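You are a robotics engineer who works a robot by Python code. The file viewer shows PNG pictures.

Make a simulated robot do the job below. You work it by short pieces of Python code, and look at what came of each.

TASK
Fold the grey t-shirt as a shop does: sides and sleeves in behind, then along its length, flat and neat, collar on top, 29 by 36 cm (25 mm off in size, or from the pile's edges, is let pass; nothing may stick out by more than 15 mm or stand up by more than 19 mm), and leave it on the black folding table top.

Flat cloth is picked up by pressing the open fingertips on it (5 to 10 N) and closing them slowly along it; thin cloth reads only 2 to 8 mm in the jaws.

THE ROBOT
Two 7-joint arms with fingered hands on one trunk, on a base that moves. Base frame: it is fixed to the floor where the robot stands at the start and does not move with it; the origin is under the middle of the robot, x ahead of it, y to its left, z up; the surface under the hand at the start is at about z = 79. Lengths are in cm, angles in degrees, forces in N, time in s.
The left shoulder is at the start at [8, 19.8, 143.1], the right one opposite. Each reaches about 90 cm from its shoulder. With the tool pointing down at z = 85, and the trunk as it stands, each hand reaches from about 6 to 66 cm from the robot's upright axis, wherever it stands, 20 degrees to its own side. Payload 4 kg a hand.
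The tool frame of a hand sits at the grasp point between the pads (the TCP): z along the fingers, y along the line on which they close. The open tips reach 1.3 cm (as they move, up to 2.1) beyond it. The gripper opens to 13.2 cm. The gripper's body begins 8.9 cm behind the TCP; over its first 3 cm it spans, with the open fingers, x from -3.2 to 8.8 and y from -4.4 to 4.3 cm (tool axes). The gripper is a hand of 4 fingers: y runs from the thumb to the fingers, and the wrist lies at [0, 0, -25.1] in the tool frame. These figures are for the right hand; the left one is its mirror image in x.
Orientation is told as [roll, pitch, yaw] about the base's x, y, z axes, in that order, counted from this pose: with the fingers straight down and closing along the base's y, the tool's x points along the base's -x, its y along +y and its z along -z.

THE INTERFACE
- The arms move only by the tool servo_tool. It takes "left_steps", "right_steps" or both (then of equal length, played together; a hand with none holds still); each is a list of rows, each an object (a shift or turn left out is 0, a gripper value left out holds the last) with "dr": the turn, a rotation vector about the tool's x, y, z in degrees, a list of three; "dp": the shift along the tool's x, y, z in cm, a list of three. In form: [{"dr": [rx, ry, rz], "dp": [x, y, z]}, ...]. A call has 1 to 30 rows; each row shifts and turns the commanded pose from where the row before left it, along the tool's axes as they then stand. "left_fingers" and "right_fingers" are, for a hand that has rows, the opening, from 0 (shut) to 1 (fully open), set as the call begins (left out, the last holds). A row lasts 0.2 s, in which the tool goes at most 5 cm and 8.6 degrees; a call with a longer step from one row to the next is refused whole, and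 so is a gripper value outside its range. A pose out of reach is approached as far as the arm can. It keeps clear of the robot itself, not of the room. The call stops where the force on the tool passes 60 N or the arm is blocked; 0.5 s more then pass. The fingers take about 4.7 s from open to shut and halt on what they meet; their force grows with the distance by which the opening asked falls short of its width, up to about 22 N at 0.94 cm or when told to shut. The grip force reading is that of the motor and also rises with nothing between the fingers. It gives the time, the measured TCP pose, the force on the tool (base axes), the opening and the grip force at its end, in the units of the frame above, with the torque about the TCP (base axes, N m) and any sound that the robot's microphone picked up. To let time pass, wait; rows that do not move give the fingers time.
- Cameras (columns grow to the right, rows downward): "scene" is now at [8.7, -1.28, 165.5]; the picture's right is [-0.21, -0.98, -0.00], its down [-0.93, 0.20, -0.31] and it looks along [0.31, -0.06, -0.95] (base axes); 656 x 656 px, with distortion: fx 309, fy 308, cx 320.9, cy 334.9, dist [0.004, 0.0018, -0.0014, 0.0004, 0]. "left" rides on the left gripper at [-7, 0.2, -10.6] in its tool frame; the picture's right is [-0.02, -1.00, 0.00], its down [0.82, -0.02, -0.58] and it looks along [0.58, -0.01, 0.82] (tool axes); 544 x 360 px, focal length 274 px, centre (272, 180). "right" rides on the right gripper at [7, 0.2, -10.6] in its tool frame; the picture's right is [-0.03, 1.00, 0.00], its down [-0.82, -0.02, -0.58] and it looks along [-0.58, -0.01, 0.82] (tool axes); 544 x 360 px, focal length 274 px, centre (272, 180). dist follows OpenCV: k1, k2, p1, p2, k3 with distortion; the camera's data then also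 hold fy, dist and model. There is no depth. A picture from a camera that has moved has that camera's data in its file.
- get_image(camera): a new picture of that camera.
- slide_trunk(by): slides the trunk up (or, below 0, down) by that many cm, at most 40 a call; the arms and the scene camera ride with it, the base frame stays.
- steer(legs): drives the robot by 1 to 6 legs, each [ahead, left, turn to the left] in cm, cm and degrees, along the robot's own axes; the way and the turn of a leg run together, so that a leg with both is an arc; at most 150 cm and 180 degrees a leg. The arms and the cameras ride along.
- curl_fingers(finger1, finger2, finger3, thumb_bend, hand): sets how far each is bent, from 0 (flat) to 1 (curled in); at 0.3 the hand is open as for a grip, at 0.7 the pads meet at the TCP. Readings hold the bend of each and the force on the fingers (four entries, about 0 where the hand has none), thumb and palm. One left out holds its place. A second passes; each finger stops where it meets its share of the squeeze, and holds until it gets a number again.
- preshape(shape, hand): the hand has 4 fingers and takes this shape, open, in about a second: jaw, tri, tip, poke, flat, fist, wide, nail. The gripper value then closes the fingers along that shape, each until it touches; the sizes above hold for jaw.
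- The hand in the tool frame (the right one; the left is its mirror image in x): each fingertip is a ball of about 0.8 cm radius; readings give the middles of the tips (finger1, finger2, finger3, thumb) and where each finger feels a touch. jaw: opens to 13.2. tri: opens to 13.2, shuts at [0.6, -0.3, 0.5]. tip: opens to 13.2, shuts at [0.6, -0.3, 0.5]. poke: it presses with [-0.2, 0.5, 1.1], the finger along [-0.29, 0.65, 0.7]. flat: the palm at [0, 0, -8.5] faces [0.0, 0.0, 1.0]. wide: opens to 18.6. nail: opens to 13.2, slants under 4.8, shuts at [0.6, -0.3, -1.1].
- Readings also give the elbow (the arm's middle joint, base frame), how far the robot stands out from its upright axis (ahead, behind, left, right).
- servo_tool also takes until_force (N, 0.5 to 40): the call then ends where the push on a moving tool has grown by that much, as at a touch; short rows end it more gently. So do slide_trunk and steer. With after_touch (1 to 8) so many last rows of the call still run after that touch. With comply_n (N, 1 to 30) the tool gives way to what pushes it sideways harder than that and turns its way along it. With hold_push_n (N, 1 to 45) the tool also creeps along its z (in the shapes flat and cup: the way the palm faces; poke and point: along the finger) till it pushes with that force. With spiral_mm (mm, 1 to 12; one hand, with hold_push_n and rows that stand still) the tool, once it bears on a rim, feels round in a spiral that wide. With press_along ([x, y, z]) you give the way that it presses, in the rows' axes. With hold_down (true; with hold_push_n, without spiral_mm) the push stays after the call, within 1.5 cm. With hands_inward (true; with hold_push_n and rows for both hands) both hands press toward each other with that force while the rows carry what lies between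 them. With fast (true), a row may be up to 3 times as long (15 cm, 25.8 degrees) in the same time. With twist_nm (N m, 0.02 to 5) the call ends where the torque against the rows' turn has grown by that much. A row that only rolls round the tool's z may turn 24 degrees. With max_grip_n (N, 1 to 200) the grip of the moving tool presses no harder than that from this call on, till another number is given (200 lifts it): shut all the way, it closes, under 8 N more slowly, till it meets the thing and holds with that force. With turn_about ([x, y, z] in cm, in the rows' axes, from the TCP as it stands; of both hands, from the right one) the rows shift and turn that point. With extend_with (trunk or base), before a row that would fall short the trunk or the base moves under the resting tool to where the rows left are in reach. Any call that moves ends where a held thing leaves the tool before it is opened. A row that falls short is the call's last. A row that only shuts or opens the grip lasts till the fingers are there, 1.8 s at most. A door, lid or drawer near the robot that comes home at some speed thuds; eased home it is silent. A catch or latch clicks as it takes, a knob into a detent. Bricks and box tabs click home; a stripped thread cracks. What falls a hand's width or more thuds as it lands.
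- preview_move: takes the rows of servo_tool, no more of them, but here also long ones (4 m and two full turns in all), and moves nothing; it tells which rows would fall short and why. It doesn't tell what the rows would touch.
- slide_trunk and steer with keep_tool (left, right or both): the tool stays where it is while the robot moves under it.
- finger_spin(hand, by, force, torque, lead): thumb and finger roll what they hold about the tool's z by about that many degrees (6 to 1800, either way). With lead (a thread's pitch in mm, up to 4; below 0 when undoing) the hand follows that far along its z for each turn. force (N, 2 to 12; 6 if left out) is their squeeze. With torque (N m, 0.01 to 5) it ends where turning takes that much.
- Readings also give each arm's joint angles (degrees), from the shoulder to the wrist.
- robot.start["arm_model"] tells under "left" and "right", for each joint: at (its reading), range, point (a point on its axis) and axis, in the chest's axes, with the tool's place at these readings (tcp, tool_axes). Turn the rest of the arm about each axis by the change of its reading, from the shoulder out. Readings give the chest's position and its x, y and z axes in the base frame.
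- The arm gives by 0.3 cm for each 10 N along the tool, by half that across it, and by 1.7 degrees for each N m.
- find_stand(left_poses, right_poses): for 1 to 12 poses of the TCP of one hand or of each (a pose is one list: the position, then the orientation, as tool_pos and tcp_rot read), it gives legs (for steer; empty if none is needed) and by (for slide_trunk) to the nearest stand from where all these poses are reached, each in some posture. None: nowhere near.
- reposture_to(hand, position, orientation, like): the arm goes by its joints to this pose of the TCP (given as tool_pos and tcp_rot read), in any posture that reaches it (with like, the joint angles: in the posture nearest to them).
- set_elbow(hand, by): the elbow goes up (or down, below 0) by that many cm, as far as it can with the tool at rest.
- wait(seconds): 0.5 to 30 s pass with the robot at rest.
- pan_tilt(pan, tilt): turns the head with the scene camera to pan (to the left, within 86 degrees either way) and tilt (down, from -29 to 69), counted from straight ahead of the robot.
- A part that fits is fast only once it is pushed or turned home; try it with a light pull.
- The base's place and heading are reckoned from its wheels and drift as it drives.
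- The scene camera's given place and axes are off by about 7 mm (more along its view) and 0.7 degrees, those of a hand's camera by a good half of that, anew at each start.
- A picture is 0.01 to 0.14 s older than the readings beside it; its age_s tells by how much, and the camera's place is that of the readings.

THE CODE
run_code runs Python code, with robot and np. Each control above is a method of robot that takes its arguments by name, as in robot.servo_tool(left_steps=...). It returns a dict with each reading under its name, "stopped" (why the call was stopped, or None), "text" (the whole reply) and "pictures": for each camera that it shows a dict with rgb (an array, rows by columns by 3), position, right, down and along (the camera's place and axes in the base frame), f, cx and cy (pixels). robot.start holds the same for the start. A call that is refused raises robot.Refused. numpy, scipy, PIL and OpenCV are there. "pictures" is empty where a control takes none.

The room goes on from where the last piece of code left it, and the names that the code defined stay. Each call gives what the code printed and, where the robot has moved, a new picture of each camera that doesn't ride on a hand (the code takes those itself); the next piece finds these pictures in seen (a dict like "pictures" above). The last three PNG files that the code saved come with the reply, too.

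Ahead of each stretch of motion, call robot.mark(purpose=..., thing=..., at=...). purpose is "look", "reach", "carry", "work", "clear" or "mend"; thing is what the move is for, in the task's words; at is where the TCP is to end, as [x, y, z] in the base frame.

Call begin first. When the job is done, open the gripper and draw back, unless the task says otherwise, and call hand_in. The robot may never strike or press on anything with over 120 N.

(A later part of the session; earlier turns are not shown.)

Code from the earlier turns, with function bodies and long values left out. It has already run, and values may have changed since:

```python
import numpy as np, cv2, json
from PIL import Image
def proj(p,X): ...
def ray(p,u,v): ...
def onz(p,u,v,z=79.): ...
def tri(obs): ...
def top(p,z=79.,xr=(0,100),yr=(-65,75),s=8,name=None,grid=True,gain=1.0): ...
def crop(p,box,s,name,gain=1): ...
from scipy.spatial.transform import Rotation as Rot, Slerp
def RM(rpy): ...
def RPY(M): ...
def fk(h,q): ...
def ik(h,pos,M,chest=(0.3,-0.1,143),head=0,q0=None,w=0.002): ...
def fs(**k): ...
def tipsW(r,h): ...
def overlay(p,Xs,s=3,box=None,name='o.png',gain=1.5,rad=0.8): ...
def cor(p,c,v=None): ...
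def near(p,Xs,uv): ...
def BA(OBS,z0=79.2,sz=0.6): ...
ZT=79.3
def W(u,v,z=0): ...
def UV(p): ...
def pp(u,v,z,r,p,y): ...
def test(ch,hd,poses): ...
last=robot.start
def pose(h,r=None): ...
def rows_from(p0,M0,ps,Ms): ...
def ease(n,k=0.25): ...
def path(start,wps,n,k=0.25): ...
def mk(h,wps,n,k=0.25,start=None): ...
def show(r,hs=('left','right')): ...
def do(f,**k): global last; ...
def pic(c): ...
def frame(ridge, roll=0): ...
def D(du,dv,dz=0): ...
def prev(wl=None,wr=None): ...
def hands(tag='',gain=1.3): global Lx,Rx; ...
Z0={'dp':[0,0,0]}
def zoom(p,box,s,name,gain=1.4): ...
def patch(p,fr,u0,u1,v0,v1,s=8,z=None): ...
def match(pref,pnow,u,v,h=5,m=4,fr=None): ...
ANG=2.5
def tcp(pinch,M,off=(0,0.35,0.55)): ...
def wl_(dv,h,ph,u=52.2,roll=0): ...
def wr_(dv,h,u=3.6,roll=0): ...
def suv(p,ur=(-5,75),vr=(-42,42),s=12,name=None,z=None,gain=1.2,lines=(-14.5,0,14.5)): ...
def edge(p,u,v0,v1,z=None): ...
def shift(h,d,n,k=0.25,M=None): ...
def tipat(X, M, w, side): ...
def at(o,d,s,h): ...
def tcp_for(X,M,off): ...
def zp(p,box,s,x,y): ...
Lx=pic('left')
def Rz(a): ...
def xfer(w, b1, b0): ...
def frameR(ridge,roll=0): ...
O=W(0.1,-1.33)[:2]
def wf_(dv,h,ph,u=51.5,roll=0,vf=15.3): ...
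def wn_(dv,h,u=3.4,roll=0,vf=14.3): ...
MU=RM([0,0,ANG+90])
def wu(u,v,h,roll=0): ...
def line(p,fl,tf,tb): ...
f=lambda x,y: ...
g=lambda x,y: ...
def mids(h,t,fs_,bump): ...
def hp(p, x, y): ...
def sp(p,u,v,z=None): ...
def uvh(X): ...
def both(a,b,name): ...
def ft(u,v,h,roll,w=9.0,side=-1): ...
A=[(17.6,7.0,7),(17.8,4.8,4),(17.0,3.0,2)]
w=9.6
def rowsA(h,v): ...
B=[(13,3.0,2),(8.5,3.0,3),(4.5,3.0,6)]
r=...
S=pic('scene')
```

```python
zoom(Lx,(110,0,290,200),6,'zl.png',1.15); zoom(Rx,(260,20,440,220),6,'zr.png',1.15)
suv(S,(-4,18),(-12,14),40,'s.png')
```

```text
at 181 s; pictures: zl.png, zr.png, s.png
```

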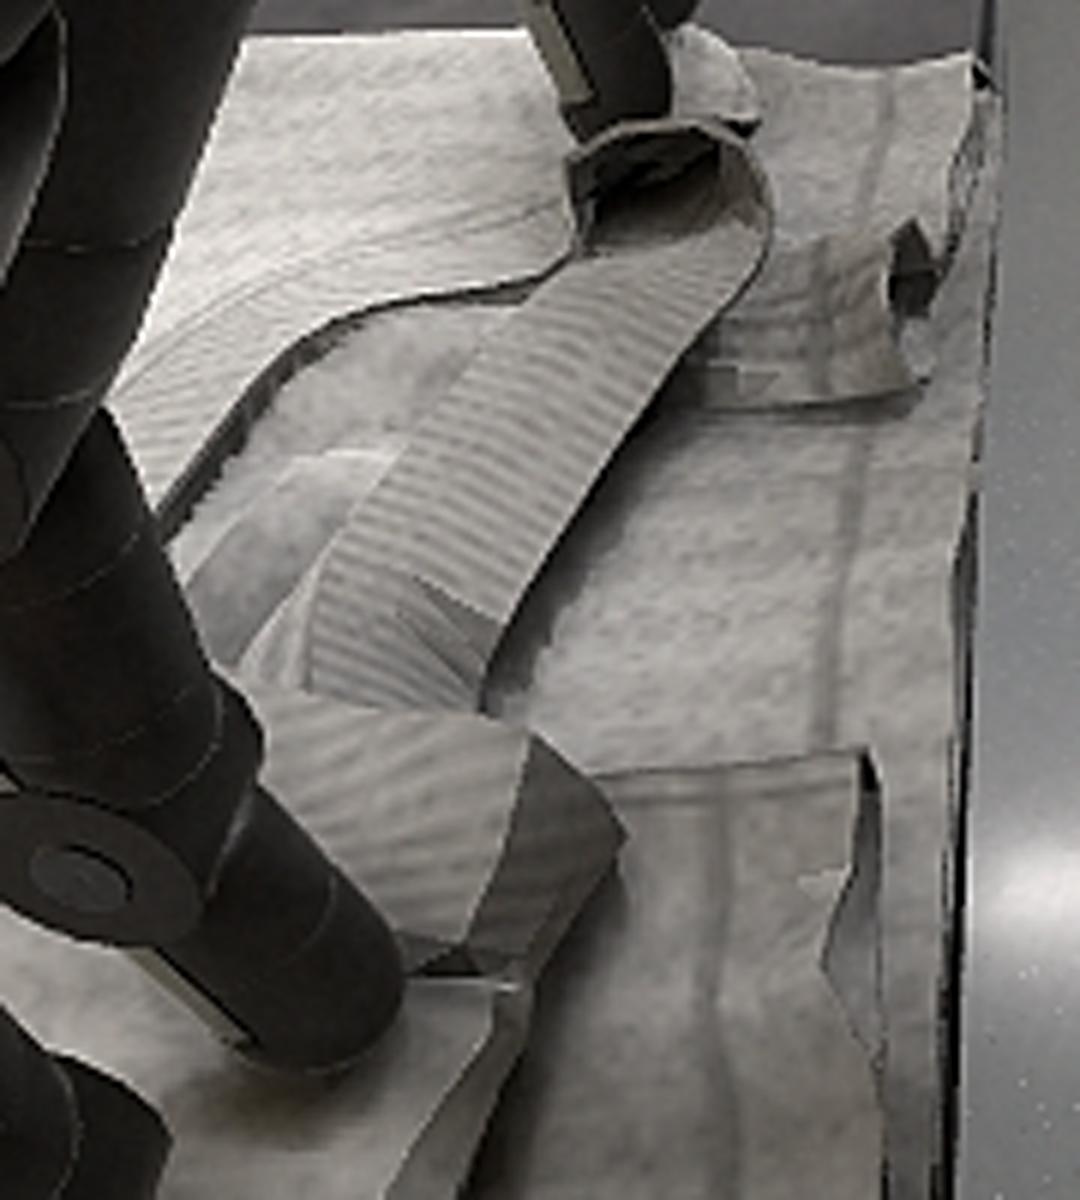

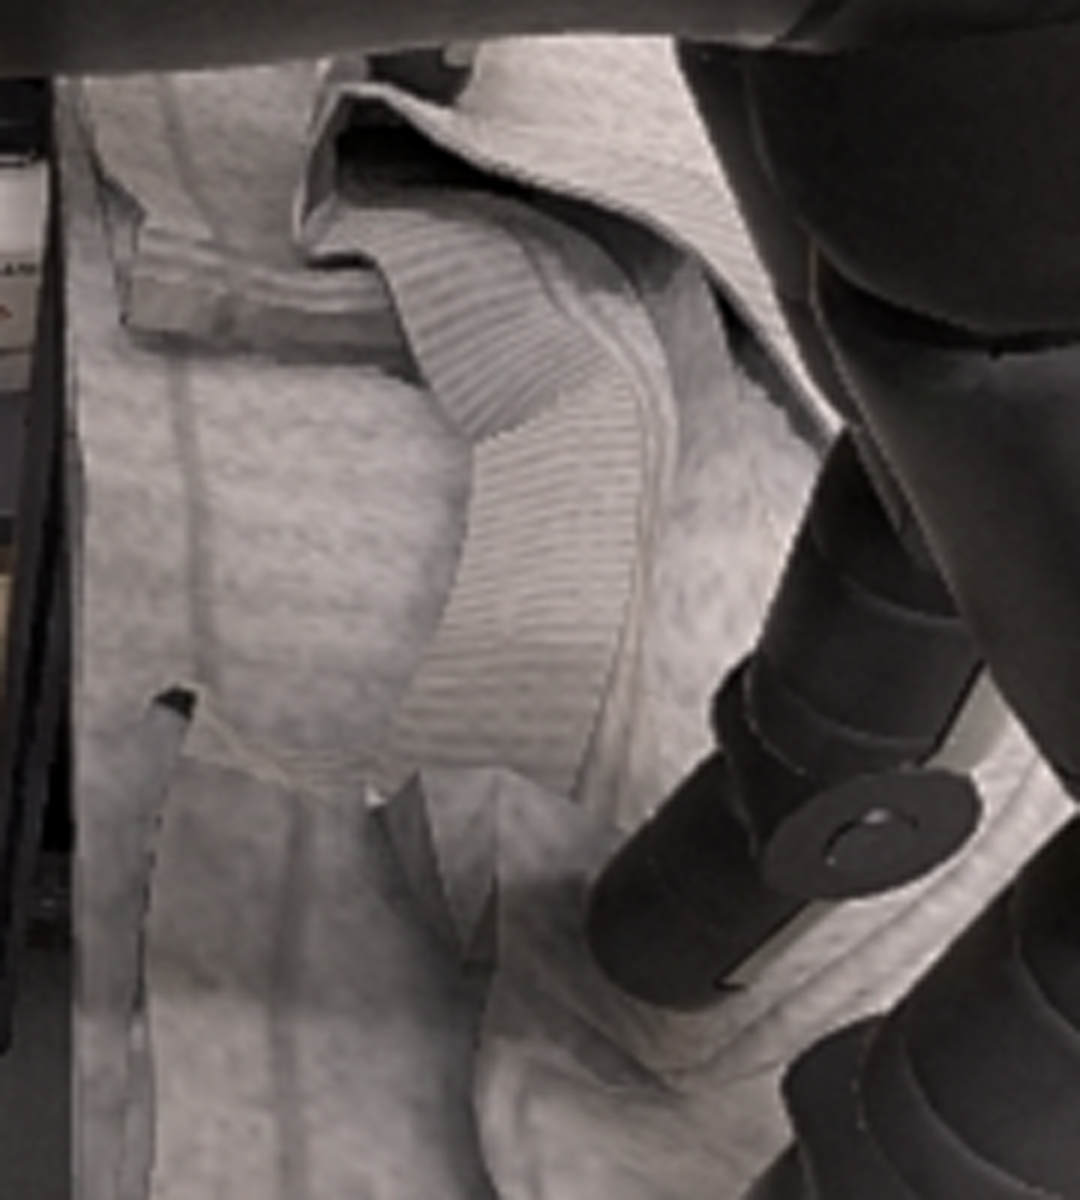

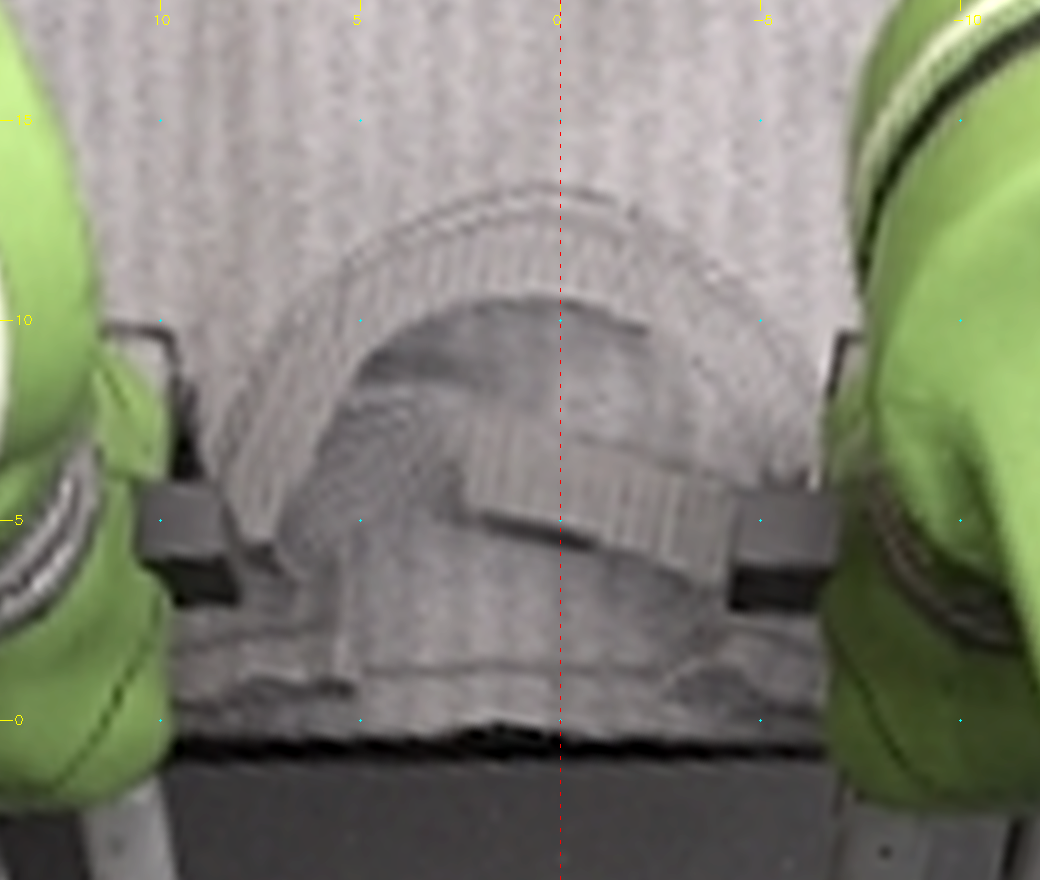

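```python
bl=(110,0,290,200); br=(260,20,440,220)
def both2(a,b,name):
    X,e=tri([zp(Lx,bl,6,*a),zp(Rx,br,6,*b)]); print(name,uvh(X),e)
both2((628,835),(303,243),'left tip low')
both2((530,735),(345,88),'left tip top')
both2((768,240),(375,805),'right tip low')
both2((700,122),(420,772),'right tip top')
both2((572,160),(497,770),'right tip top2')
both2((500,625),(472,437),'back collar kink')
both2((862,752),(128,300),'left flap corner')
both2((912,222),(198,688),'right flap corner')
both2((410,575),(560,405),'kink2')
print('hem',[UV(onz(*zp(Lx,bl,6,x,y),79.25)) for x,y in ((995,110),(975,400),(950,700),(935,1100))],[UV(onz(*zp(Rx,br,6,x,y),79.25)) for x,y in ((58,100),(82,500),(72,900),(75,1150))])
```

```text
left tip low [2.67 5.92 1.38] [array([1.7, 0.4]), array([ 1.1, -0.3])]
left tip top [2.93 6.52 3.28] [array([1.1, 0.3]), array([ 0.7, -0.3])]
right tip low [ 2.2  -4.87  1.68] [array([0.4, 0.1]), array([ 0.5, -0.1])]
right tip top [ 2.59 -5.39  2.9 ] [array([-3.8, -1.4]), array([-5.5,  1.4])]
right tip top2 [ 3.92 -4.82  2.62] [array([-8.7, -3.5]), array([-11.7,   3.8])]
back collar kink [4.71 2.22 1.07] [array([-0.3, -0.1]), array([-0.3,  0.1])]
left flap corner [0.29 4.66 1.12] [array([-0.6, -0.1]), array([-0.5,  0.1])]
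right flap corner [ 0.23 -3.96  2.26] [array([2. , 0.3]), array([ 2.5, -0.2])]
kink2 [5.6  2.07 1.73] [array([0.1, 0. ]), array([0., 0.])]
hem [array([ -0.67, -11.95]), array([-0.55, -3.48]), array([-0.41,  2.6 ]), array([-0.46,  8.3 ])] [array([-0.42, 12.29]), array([-0.35,  1.82]), array([-0.67, -4.89]), array([-0.73, -7.95])]
at 181 s; pictures: none, as the robot has not moved
```

```python
w2=12.0; vA,vB=9.3,-7.5
def nt(u,v,h,roll,w=w2): return ft(u,v,h,roll,w,side=+1)
PL=[ft(4.8,10.8,7.2,9,w),nt(2,10.3,6.0,9),nt(12,9.5,5.6,6),nt(16,vA,3.6,2.5)]
PR=[ft(4.8,-8.9,7.2,9,w),nt(2,-8.4,6.0,9),nt(12,-7.7,5.6,6),nt(16,vB,3.6,2.5)]
prev(PL+[nt(16,vA,1.6,2.5),nt(2,vA,1.6,2.5),ft(15.6,vA,1.6,-2.5,w2),ft(35,vA,1.6,-2.5,w2)],PR+[nt(16,vB,1.6,2.5),nt(2,vB,1.6,2.5),ft(15.6,vB,1.6,-2.5,w2),ft(35,vB,1.6,-2.5,w2)])
```

```text
every row is in reach
left fingertips at the last pose, as now bent (base frame): [[39.8, -2.1, 81.5], [39.9, -5.7, 81.5], [51.1, -5.3, 81.0], [50.9, -1.7, 81.0]]
right fingertips at the last pose, as now bent (base frame): [[40.7, -22.3, 81.5], [40.6, -18.7, 81.5], [51.7, -18.2, 81.0], [51.9, -21.8, 81.0]]
at 181 s; pictures: scene
```

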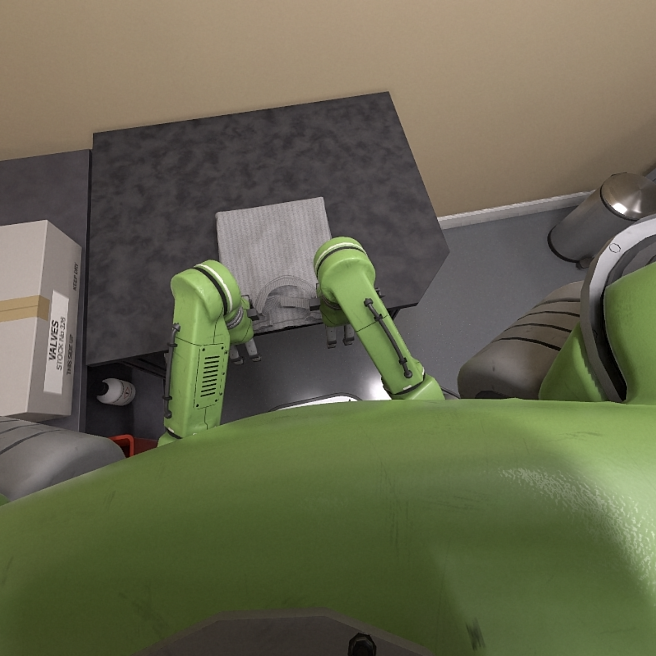

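```python
robot.mark(purpose='reach',thing='grey t-shirt: middle of the folded pile',at=[float(x) for x in np.round(W(22.8,0.9,ZT+4.4),1)])
r=do('servo_tool',left_steps=mk('left',[ft(4.8,10.8,6.5,8,w),nt(-2,10.5,6.0,9,w)],5),right_steps=mk('right',[ft(4.8,-8.9,6.5,8,w),nt(-2,-8.6,6.0,9,w)],5))
hands(gain=1.15); L1,R1=Lx,Rx
Image.open('hands.png').save('hands1.png')
r=do('servo_tool',left_steps=mk('left',PL[2:],9),right_steps=mk('right',PR[2:],9),left_fingers=w2/13.2,right_fingers=w2/13.2)
show(r,('left','right'))
hands(gain=1.15)
S=pic('scene'); suv(S,(-8,42),(-22,24),22,'s.png')
for h in ('left','right'):
    p,M=pose(h); print(h,[uvh(p+M@np.array(t)) for t in last[h+'_fingertips']])
```

```text
t 184.6 stopped None base [-16.34, -15.32, 3.4] chest [-16.01, -15.34, 125.51]
  left [39.89, -3.73, 83.81] [-2.8, 0.0, 92.6] F [-0.9, -0.4, -0.4] w 11.91 g 0.2 ff [0.1, 0.1, 0.0, 0.0, 0.0, 0.1] q [-13.6, 12.4, 38.6, 60.4, 126.1, 139.0, -40.7]
  right [40.73, -20.59, 83.87] [-3.0, -0.3, 92.6] F [-0.8, 0.3, 1.0] w 11.99 g 0.1 ff [0.0, 0.0, 0.1, 0.0, 0.1, 0.1] q [-13.2, 16.5, 27.8, 70.0, 56.9, -144.6, -108.7]
left [array([15.91, 11.22,  3.74]), array([15.98,  7.56,  3.65]), array([29.47,  7.58,  4.26]), array([29.53, 11.14,  4.26])]
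right [array([15.99, -9.33,  3.64]), array([15.99, -5.76,  3.68]), array([29.67, -5.73,  4.3 ]), array([29.57, -9.31,  4.35])]
at 185 s; pictures: scene, hands1.png, hands.png, s.png
```

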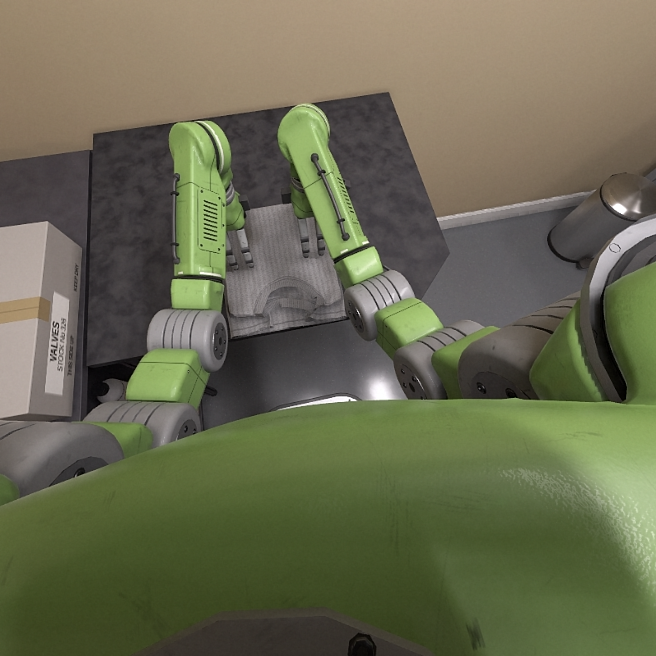

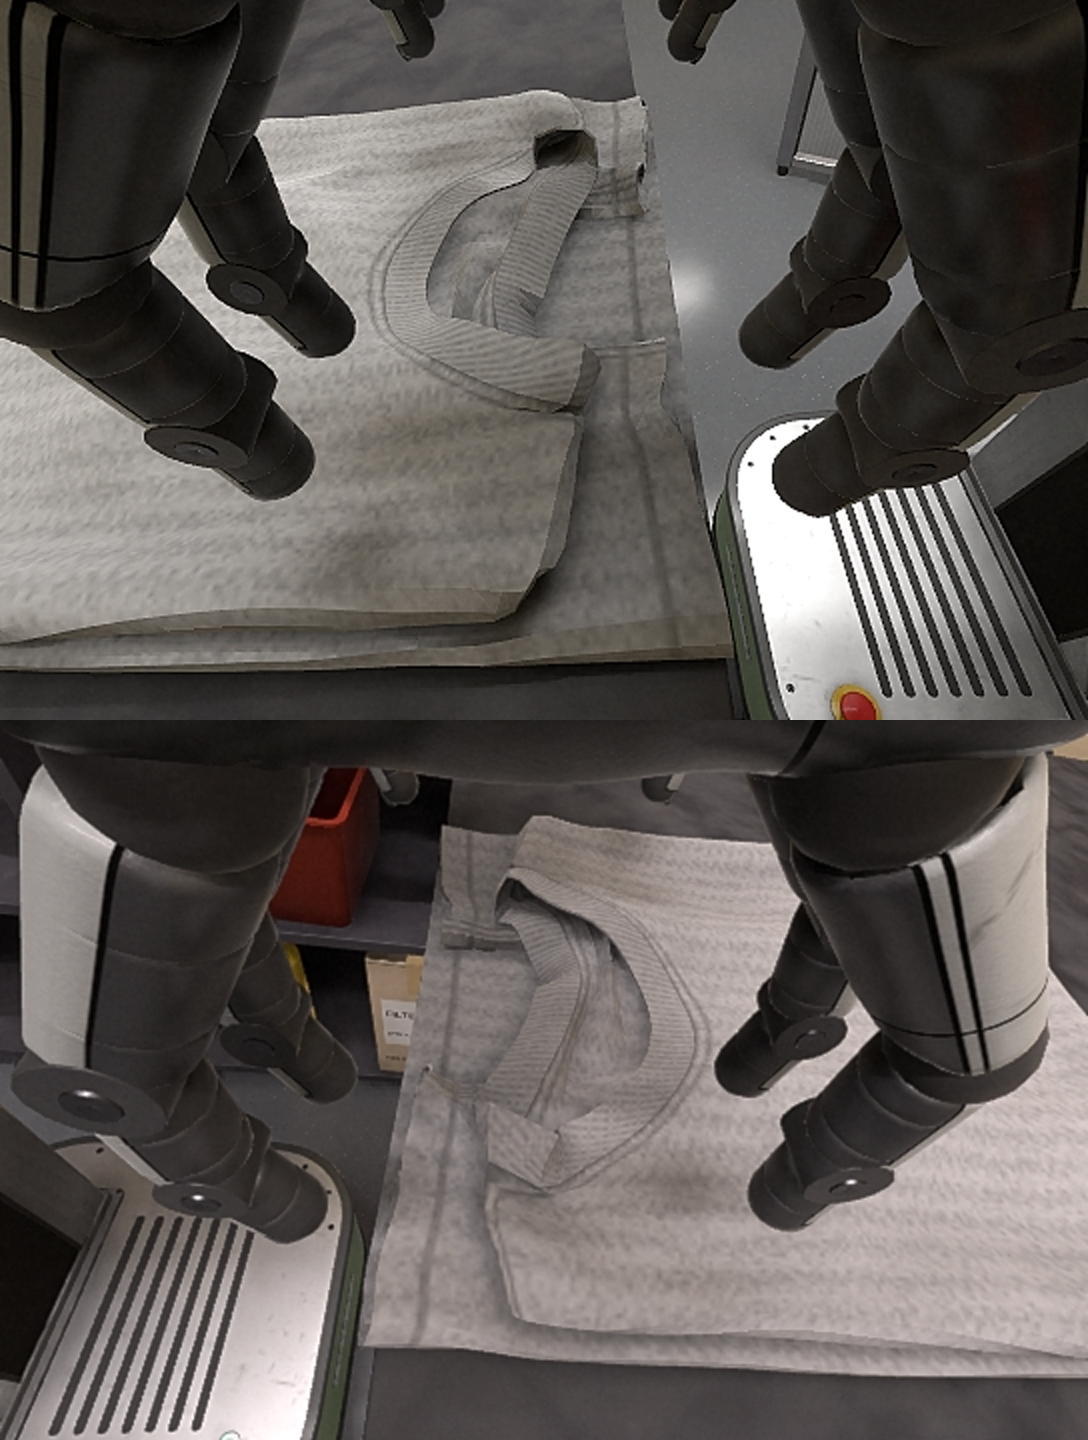

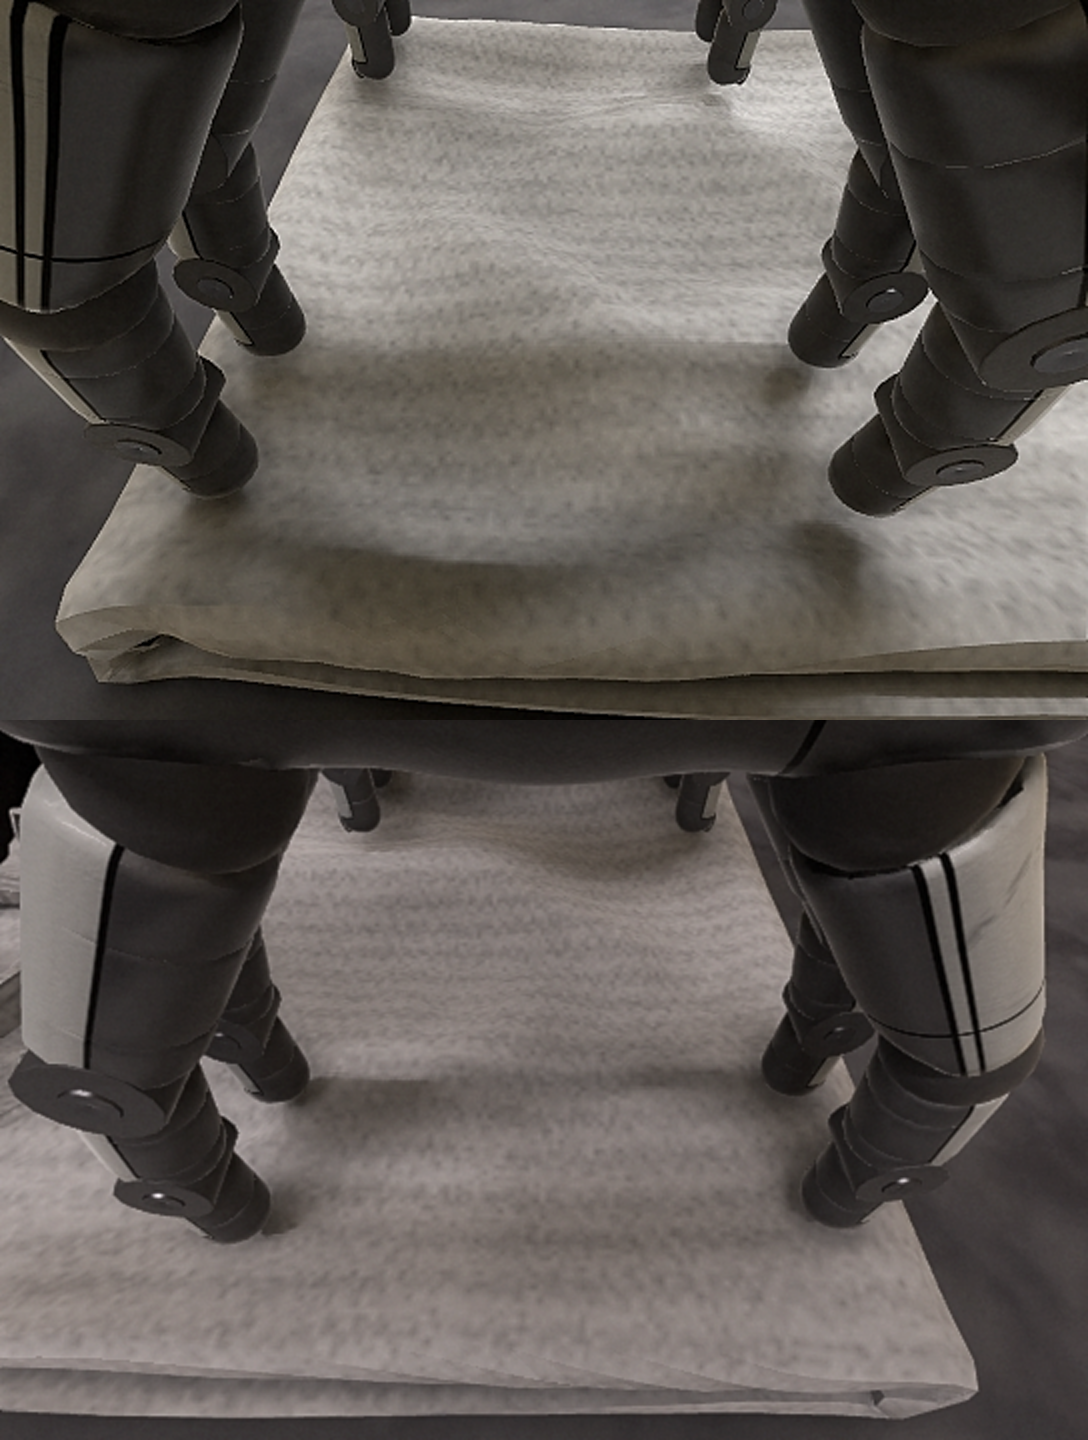

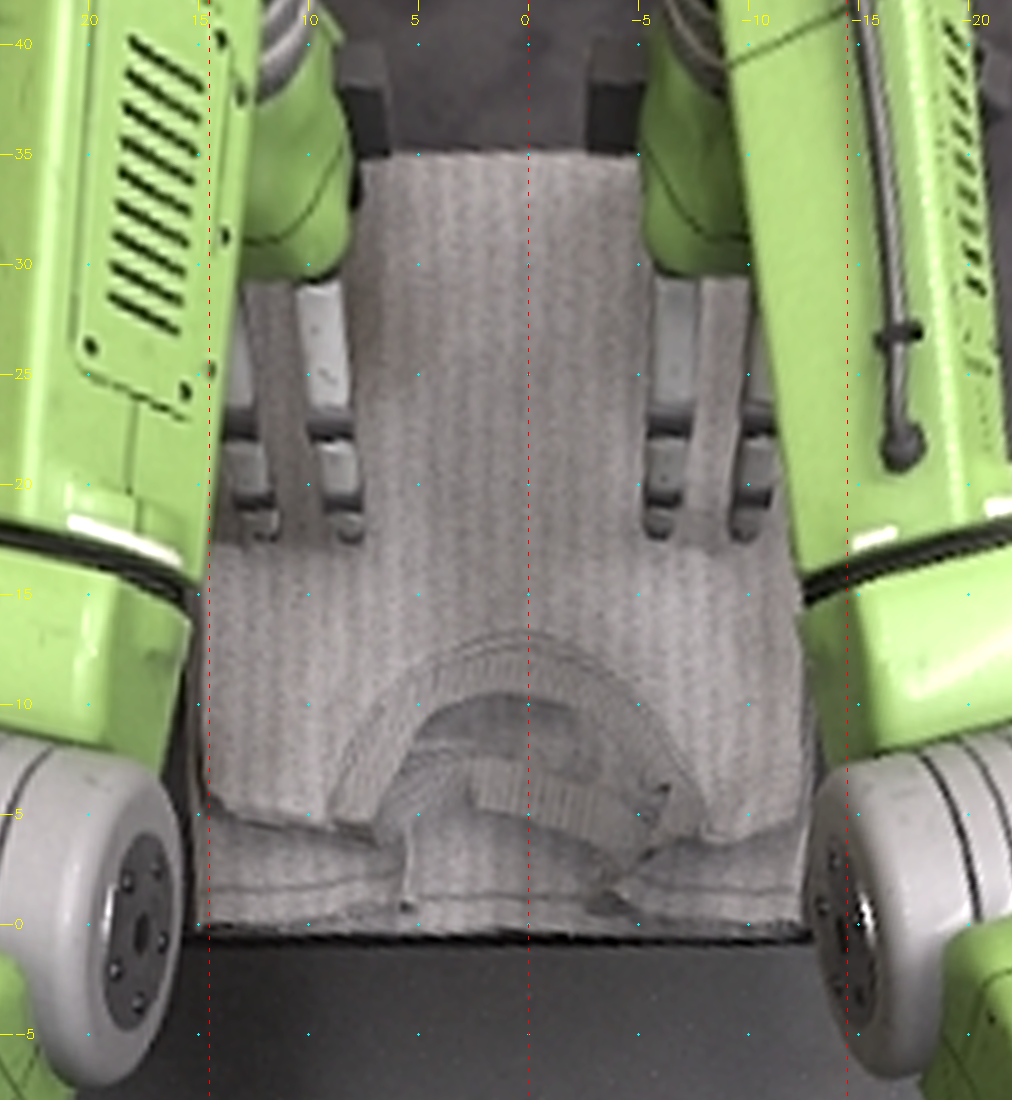

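```python
from scipy.ndimage import gaussian_filter as gfl
def rect(p,ur,vr,s,z):
    U,V=np.meshgrid(np.arange(ur[1],ur[0],-1/s),np.arange(vr[1],vr[0],-1/s),indexing='ij'); a=np.radians(ANG)
    X=np.stack([O[0]+U*np.cos(a)-V*np.sin(a),O[1]+U*np.sin(a)+V*np.cos(a),np.full_like(U,z)],-1)
    uv=np.nan_to_num(proj(p,X),nan=-10).astype(np.float32)
    g=np.log(p['rgb'].mean(2).astype(np.float32)+8)
    im=cv2.remap(g,uv[...,0],uv[...,1],cv2.INTER_CUBIC,borderValue=0)
    return im
def hmap(Pa,Pb,ur,vr,s=10,hs=np.arange(-0.4,4.2,0.06),dus=(-0.2,-0.1,0,0.1,0.2),sig=9,thr=np.log(75)):
    out={}
    for du in dus:
        sc=[]
        for h in hs:
            a=rect(Pa,ur,vr,s,ZT+h); b=rect(Pb,(ur[0]+du,ur[1]+du),vr,s,ZT+h)[:a.shape[0]]
            a=a[:b.shape[0]]
            m=(gfl((a>thr)*1.,2)>0.98)&(gfl((b>thr)*1.,2)>0.98)
            fa=np.clip(gfl(a,0.8)-gfl(a,3.5),-.04,.04)*m; fb=np.clip(gfl(b,0.8)-gfl(b,3.5),-.04,.04)*m
            n=gfl(fa*fb,sig)/np.sqrt(gfl(fa*fa,sig)*gfl(fb*fb,sig)+1e-12)*np.clip(gfl(m*1.,sig)*1.5,0,1)
            sc.append(n)
        sc=np.array(sc); out[du]=(hs[sc.argmax(0)],sc.max(0))
    du=max(out,key=lambda k:np.mean(np.clip(out[k][1]-0.4,0,1))); return out[du]+(du,)
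def ptab(H,C,ur,vr,s=10,step=2,cmin=0.45):
    vs=np.arange(vr[1]-1,vr[0],-step); print('   u\\v',' '.join('%4d'%v for v in vs))
    for u in np.arange(ur[1]-1,ur[0],-step):
        i=int((ur[1]-u)*s)
        print('%5.1f '%u,' '.join(('%4.1f'%(H[i,int((vr[1]-v)*s)]+0.2) if C[i,int((vr[1]-v)*s)]>cmin else '   .') for v in vs))
ur,vr=(10,37),(-15,17)
H,C,du=hmap(Lx,Rx,ur,vr); print('du',du,'heights over the table'); ptab(H,C,ur,vr)
ur,vr=(-2,17),(-15,17)
H,C,du=hmap(L1,R1,ur,vr); print('du',du); ptab(H,C,ur,vr)
print('fold L',uvh(onz(*hp(Lx,57,625),80.6)),uvh(onz(*hp(Lx,100,682),79.2)),'R',uvh(onz(*hp(Rx,977,1385),80.3)),uvh(onz(*hp(Rx,895,1418),79.2)))
```

```text
du 0.1 heights over the table
   u\v   16   14   12   10    8    6    4    2    0   -2   -4   -6   -8  -10  -12  -14
 36.0     .    .    .    .    .    .    .    .    .    .    .    .    .    .    .    .
 34.0     .    .    .    .    .    .    .    .    .    .    .    .    .    .    .    .
 32.0     .    .    .    .    .    .    .    .    .    .    .    .    .    .    .    .
 30.0     .    .    .    .    .    .    .    .    .    .    .    .    .    .    .    .
 28.0     .    .    .    .    .  2.0  2.0    .  2.1    .    .    .    .    .    .    .
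 26.0     .    .    .    .    .  2.0    .    .    .    .    .    .    .    .    .    .
 24.0     .    .    .  2.0    .    .    .    .    .    .    .    .    .    .  3.5    .
 22.0     .    .  1.5  2.1    .    .    .    .    .    .    .    .  1.8    .  3.4    .
 20.0     .    .    .  2.6    .    .    .    .  1.8    .    .    .  1.8    .  3.4    .
 18.0     .    .    .    .    .  2.7    .  1.7    .    .  2.8    .    .    .  2.3    .
 16.0     .    .    .    .    .    .    .  1.7    .    .    .    .    .    .    .    .
 14.0     .    .    .    .    .    .    .    .    .    .    .    .    .    .    .    .
 12.0     .    .    .    .    .    .    .    .    .    .    .    .    .    .    .    .
du 0.1
   u\v   16   14   12   10    8    6    4    2    0   -2   -4   -6   -8  -10  -12  -14
 16.0     .  2.8    .    .    .    .    .    .    .    .    .    .    .  2.1  1.1    .
 14.0     .  2.7  0.1    .    .    .    .    .    .    .    .    .    .  2.1    .    .
 12.0     .    .    .    .    .    .    .  1.7  1.7    .  1.8  1.7    .    .    .    .
 10.0     .    .    .  2.1    .    .    .  1.7  1.5    .  2.0  1.8  1.8  2.0    .    .
  8.0     .    .    .    .    .    .    .    .    .    .    .  1.8  1.8  2.0    .    .
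  6.0     .    .    .    .  2.8    .    .    .    .    .    .  1.6    .    .    .    .
  4.0     .    .    .    .    .    .    .  1.0    .    .    .    .    .    .    .    .
  2.0     .    .    .    .    .    .  1.1  0.4  0.5  0.5    .    .  0.9  0.9    .    .
  0.0     .    .    .    .    .    .    .    . -0.1  0.6    .    .  0.9  0.9    .    .
fold L [33.9  13.83  1.3 ] [33.38 14.83 -0.1 ] R [ 33.54 -12.87   1.  ] [ 31.89 -13.42  -0.1 ]
at 185 s; pictures: none, as the robot has not moved
```

```python
robot.mark(purpose='work',thing='grey t-shirt: let the collar end hang straight over the table edge',at=[float(x) for x in np.round(W(8.8,0.9,ZT+2.4),1)])
r=do('servo_tool',left_steps=mk('left',[nt(16,vA,2.1,2.2)],3),right_steps=mk('right',[nt(16,vB,2.1,2.2)],3))
show(r,('left','right'))
r=do('servo_tool',left_steps=[Z0]*3+shift('left',D(-7,0),8),right_steps=[Z0]*3+shift('right',D(-7,0),8),hold_push_n=5)
show(r,('left','right'))
hands(gain=1.15)
S=pic('scene'); suv(S,(-12,38),(-22,24),22,'s.png')
def tips():
    for h in ('left','right'):
        p,M=pose(h); print(h,[uvh(p+M@np.array(t)) for t in last[h+'_fingertips']])
tips()
```

```text
t 185.7 stopped None base [-16.34, -15.32, 3.4] chest [-16.01, -15.35, 124.77]
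  left [39.99, -3.84, 82.17] [-2.4, 0.0, 92.5] F [1.2, -0.9, 0.7] w 11.91 g 0.0 ff [0.1, 0.1, 0.0, 0.0, 0.0, 0.1] q [-13.6, 13.7, 35.9, 60.6, 127.1, 137.7, -39.7]
  right [40.7, -20.57, 82.16] [-2.0, 0.0, 92.4] F [0.4, -0.8, 2.0] w 11.99 g 0.1 ff [0.1, 0.1, 0.0, 0.0, 0.1, 0.0] q [-13.3, 18.0, 25.0, 69.7, 56.1, -143.5, -109.4]
t 188.8 stopped None base [-16.34, -15.32, 3.4] chest [-16.13, -15.36, 124.78]
  left [33.16, -4.13, 81.37] [-2.1, 0.0, 92.5] F [3.8, -0.1, 7.6] w 12.16 g 0.0 ff [0.1, 0.1, 0.0, 0.1, 0.1, 0.0] q [-15.6, -2.7, 44.4, 71.6, 122.1, 144.4, -42.8]
  right [33.71, -20.87, 81.33] [-1.9, 0.0, 92.5] F [1.2, 0.4, 4.7] w 11.95 g 0.0 ff [0.0, 0.0, 0.1, 0.0, 0.0, 0.0] q [-15.6, 1.2, 34.9, 79.7, 61.8, -150.7, -101.4]
left [array([ 9.06, 11.06,  1.2 ]), array([9.09, 7.44, 1.32]), array([22.8 ,  7.46,  1.76]), array([22.79, 11.02,  1.74])]
right [array([ 9.04, -9.26,  1.3 ]), array([ 8.95, -5.73,  1.26]), array([22.65, -5.68,  1.81]), array([22.66, -9.27,  1.71])]
at 191 s; pictures: scene, hands.png, s.png
```

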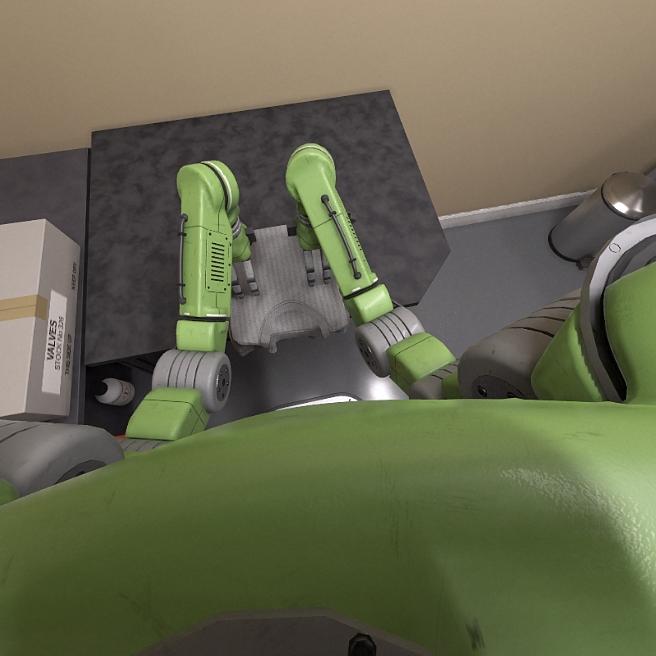

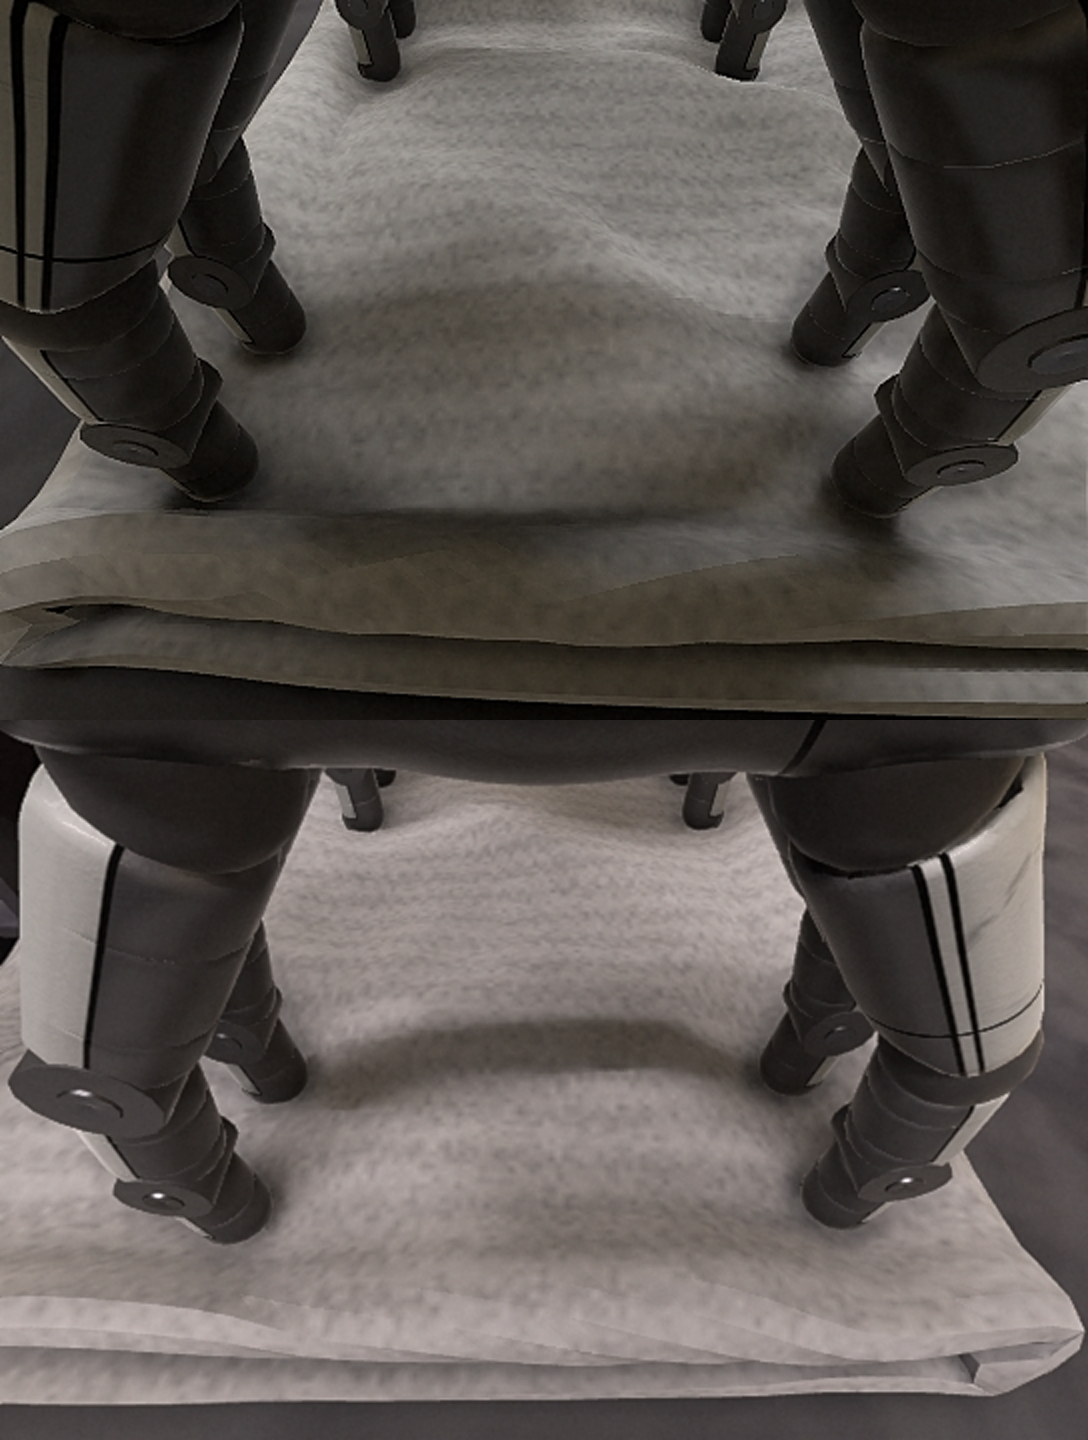

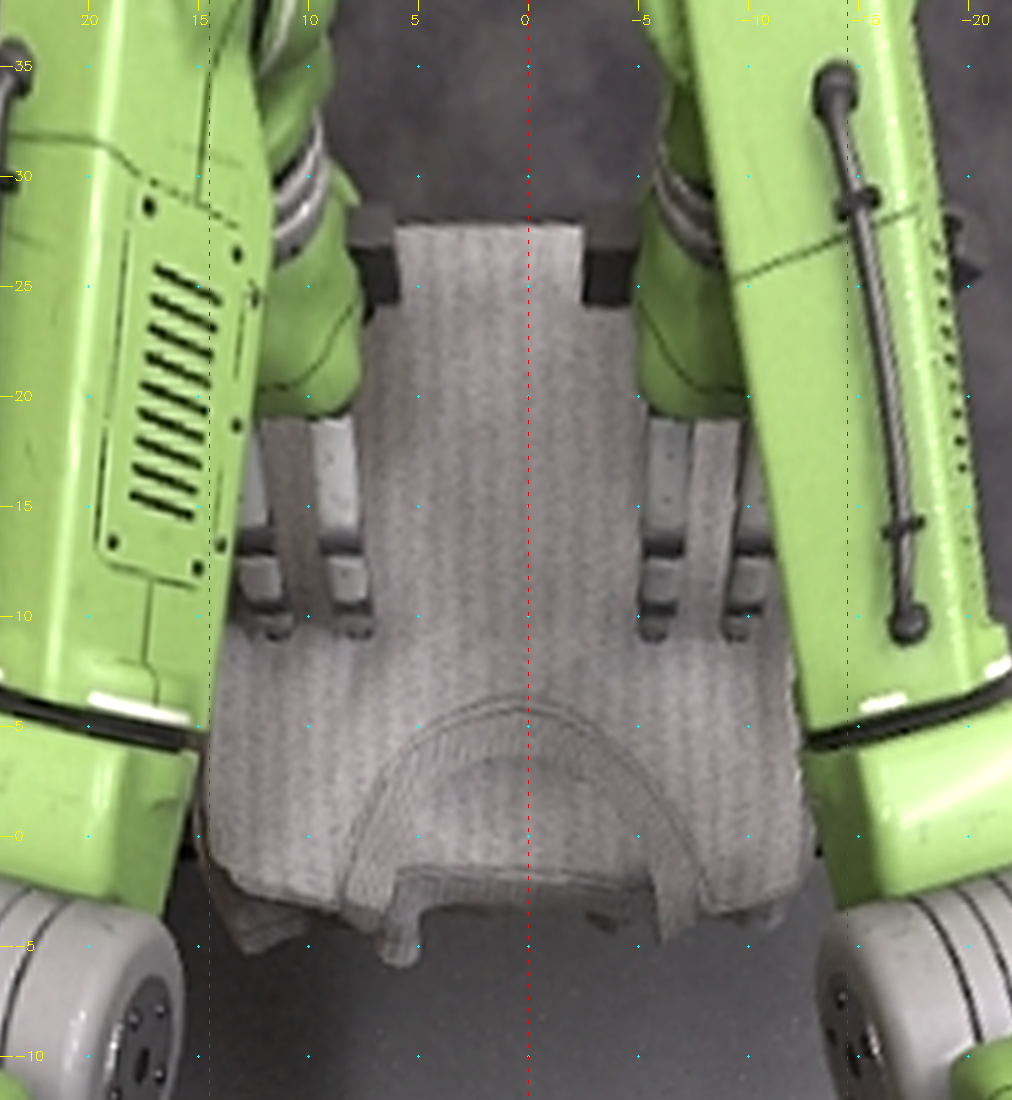

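```python
suv(S,(-10,12),(-16,18),32,'s.png',gain=1.4)
im=S['rgb'][290:370,220:360]
Image.fromarray(cv2.resize(np.clip(im*1.4,0,255).astype(np.uint8),None,fx=8,fy=8,interpolation=cv2.INTER_CUBIC)).save('z.png')
```

```text
at 191 s; pictures: s.png, z.png
```

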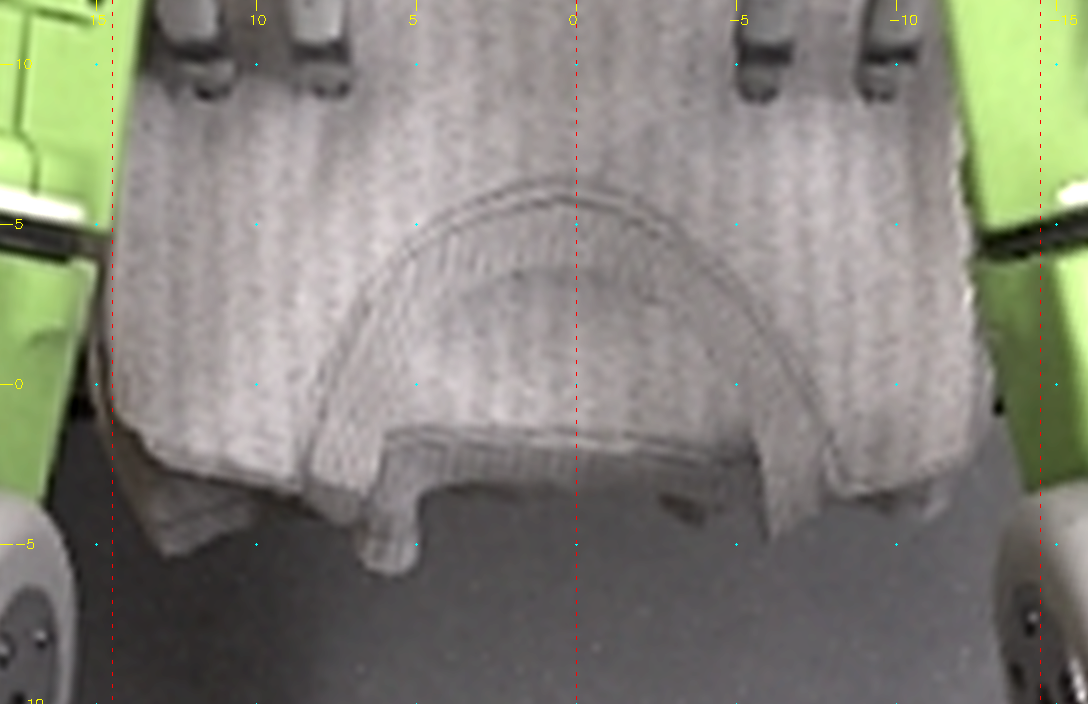

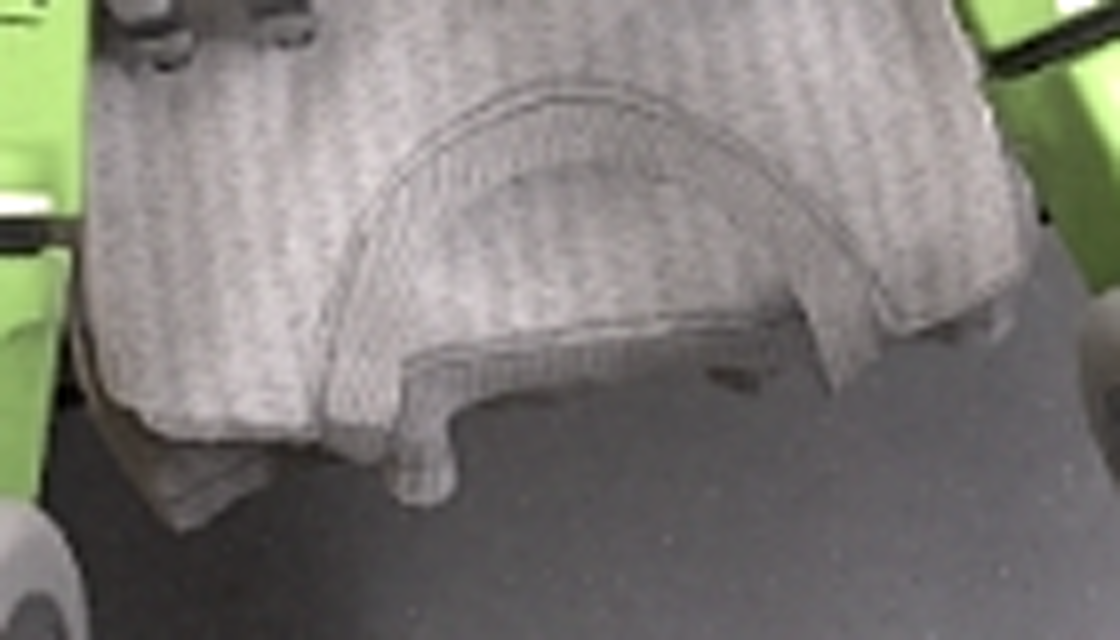

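```python
r=do('servo_tool',left_steps=shift('left',D(-4.5,0),6),right_steps=shift('right',D(-4.5,0),6),hold_push_n=5)
show(r,('left','right')); tips()
hands(gain=1.15)
S=pic('scene'); suv(S,(-14,28),(-20,22),24,'s.png',gain=1.4)
```

```text
t 192.8 stopped None base [-16.34, -15.32, 3.4] chest [-16.17, -15.36, 124.78]
  left [28.66, -4.32, 81.37] [-2.2, 0.0, 92.5] F [3.0, -1.4, 6.1] w 11.93 g 0.0 ff [0.1, 0.1, 0.1, 0.1, 0.0, 0.0] q [-17.3, -13.1, 49.3, 78.7, 119.1, 148.0, -44.1]
  right [29.31, -21.05, 81.26] [-1.8, 0.0, 92.5] F [2.5, 0.5, 6.8] w 12.03 g 0.1 ff [0.0, 0.0, 0.0, 0.0, 0.0, 0.0] q [-17.4, -9.3, 41.1, 85.2, 64.7, -154.1, -96.6]
left [array([ 4.65, 11.04,  1.32]), array([4.63, 7.51, 1.29]), array([18.29,  7.46,  1.77]), array([18.28, 11.02,  1.75])]
right [array([ 4.46, -9.36,  1.1 ]), array([ 4.55, -5.72,  1.21]), array([18.25, -5.67,  1.73]), array([18.05, -9.33,  1.66])]
at 194 s; pictures: scene, hands.png, s.png
```

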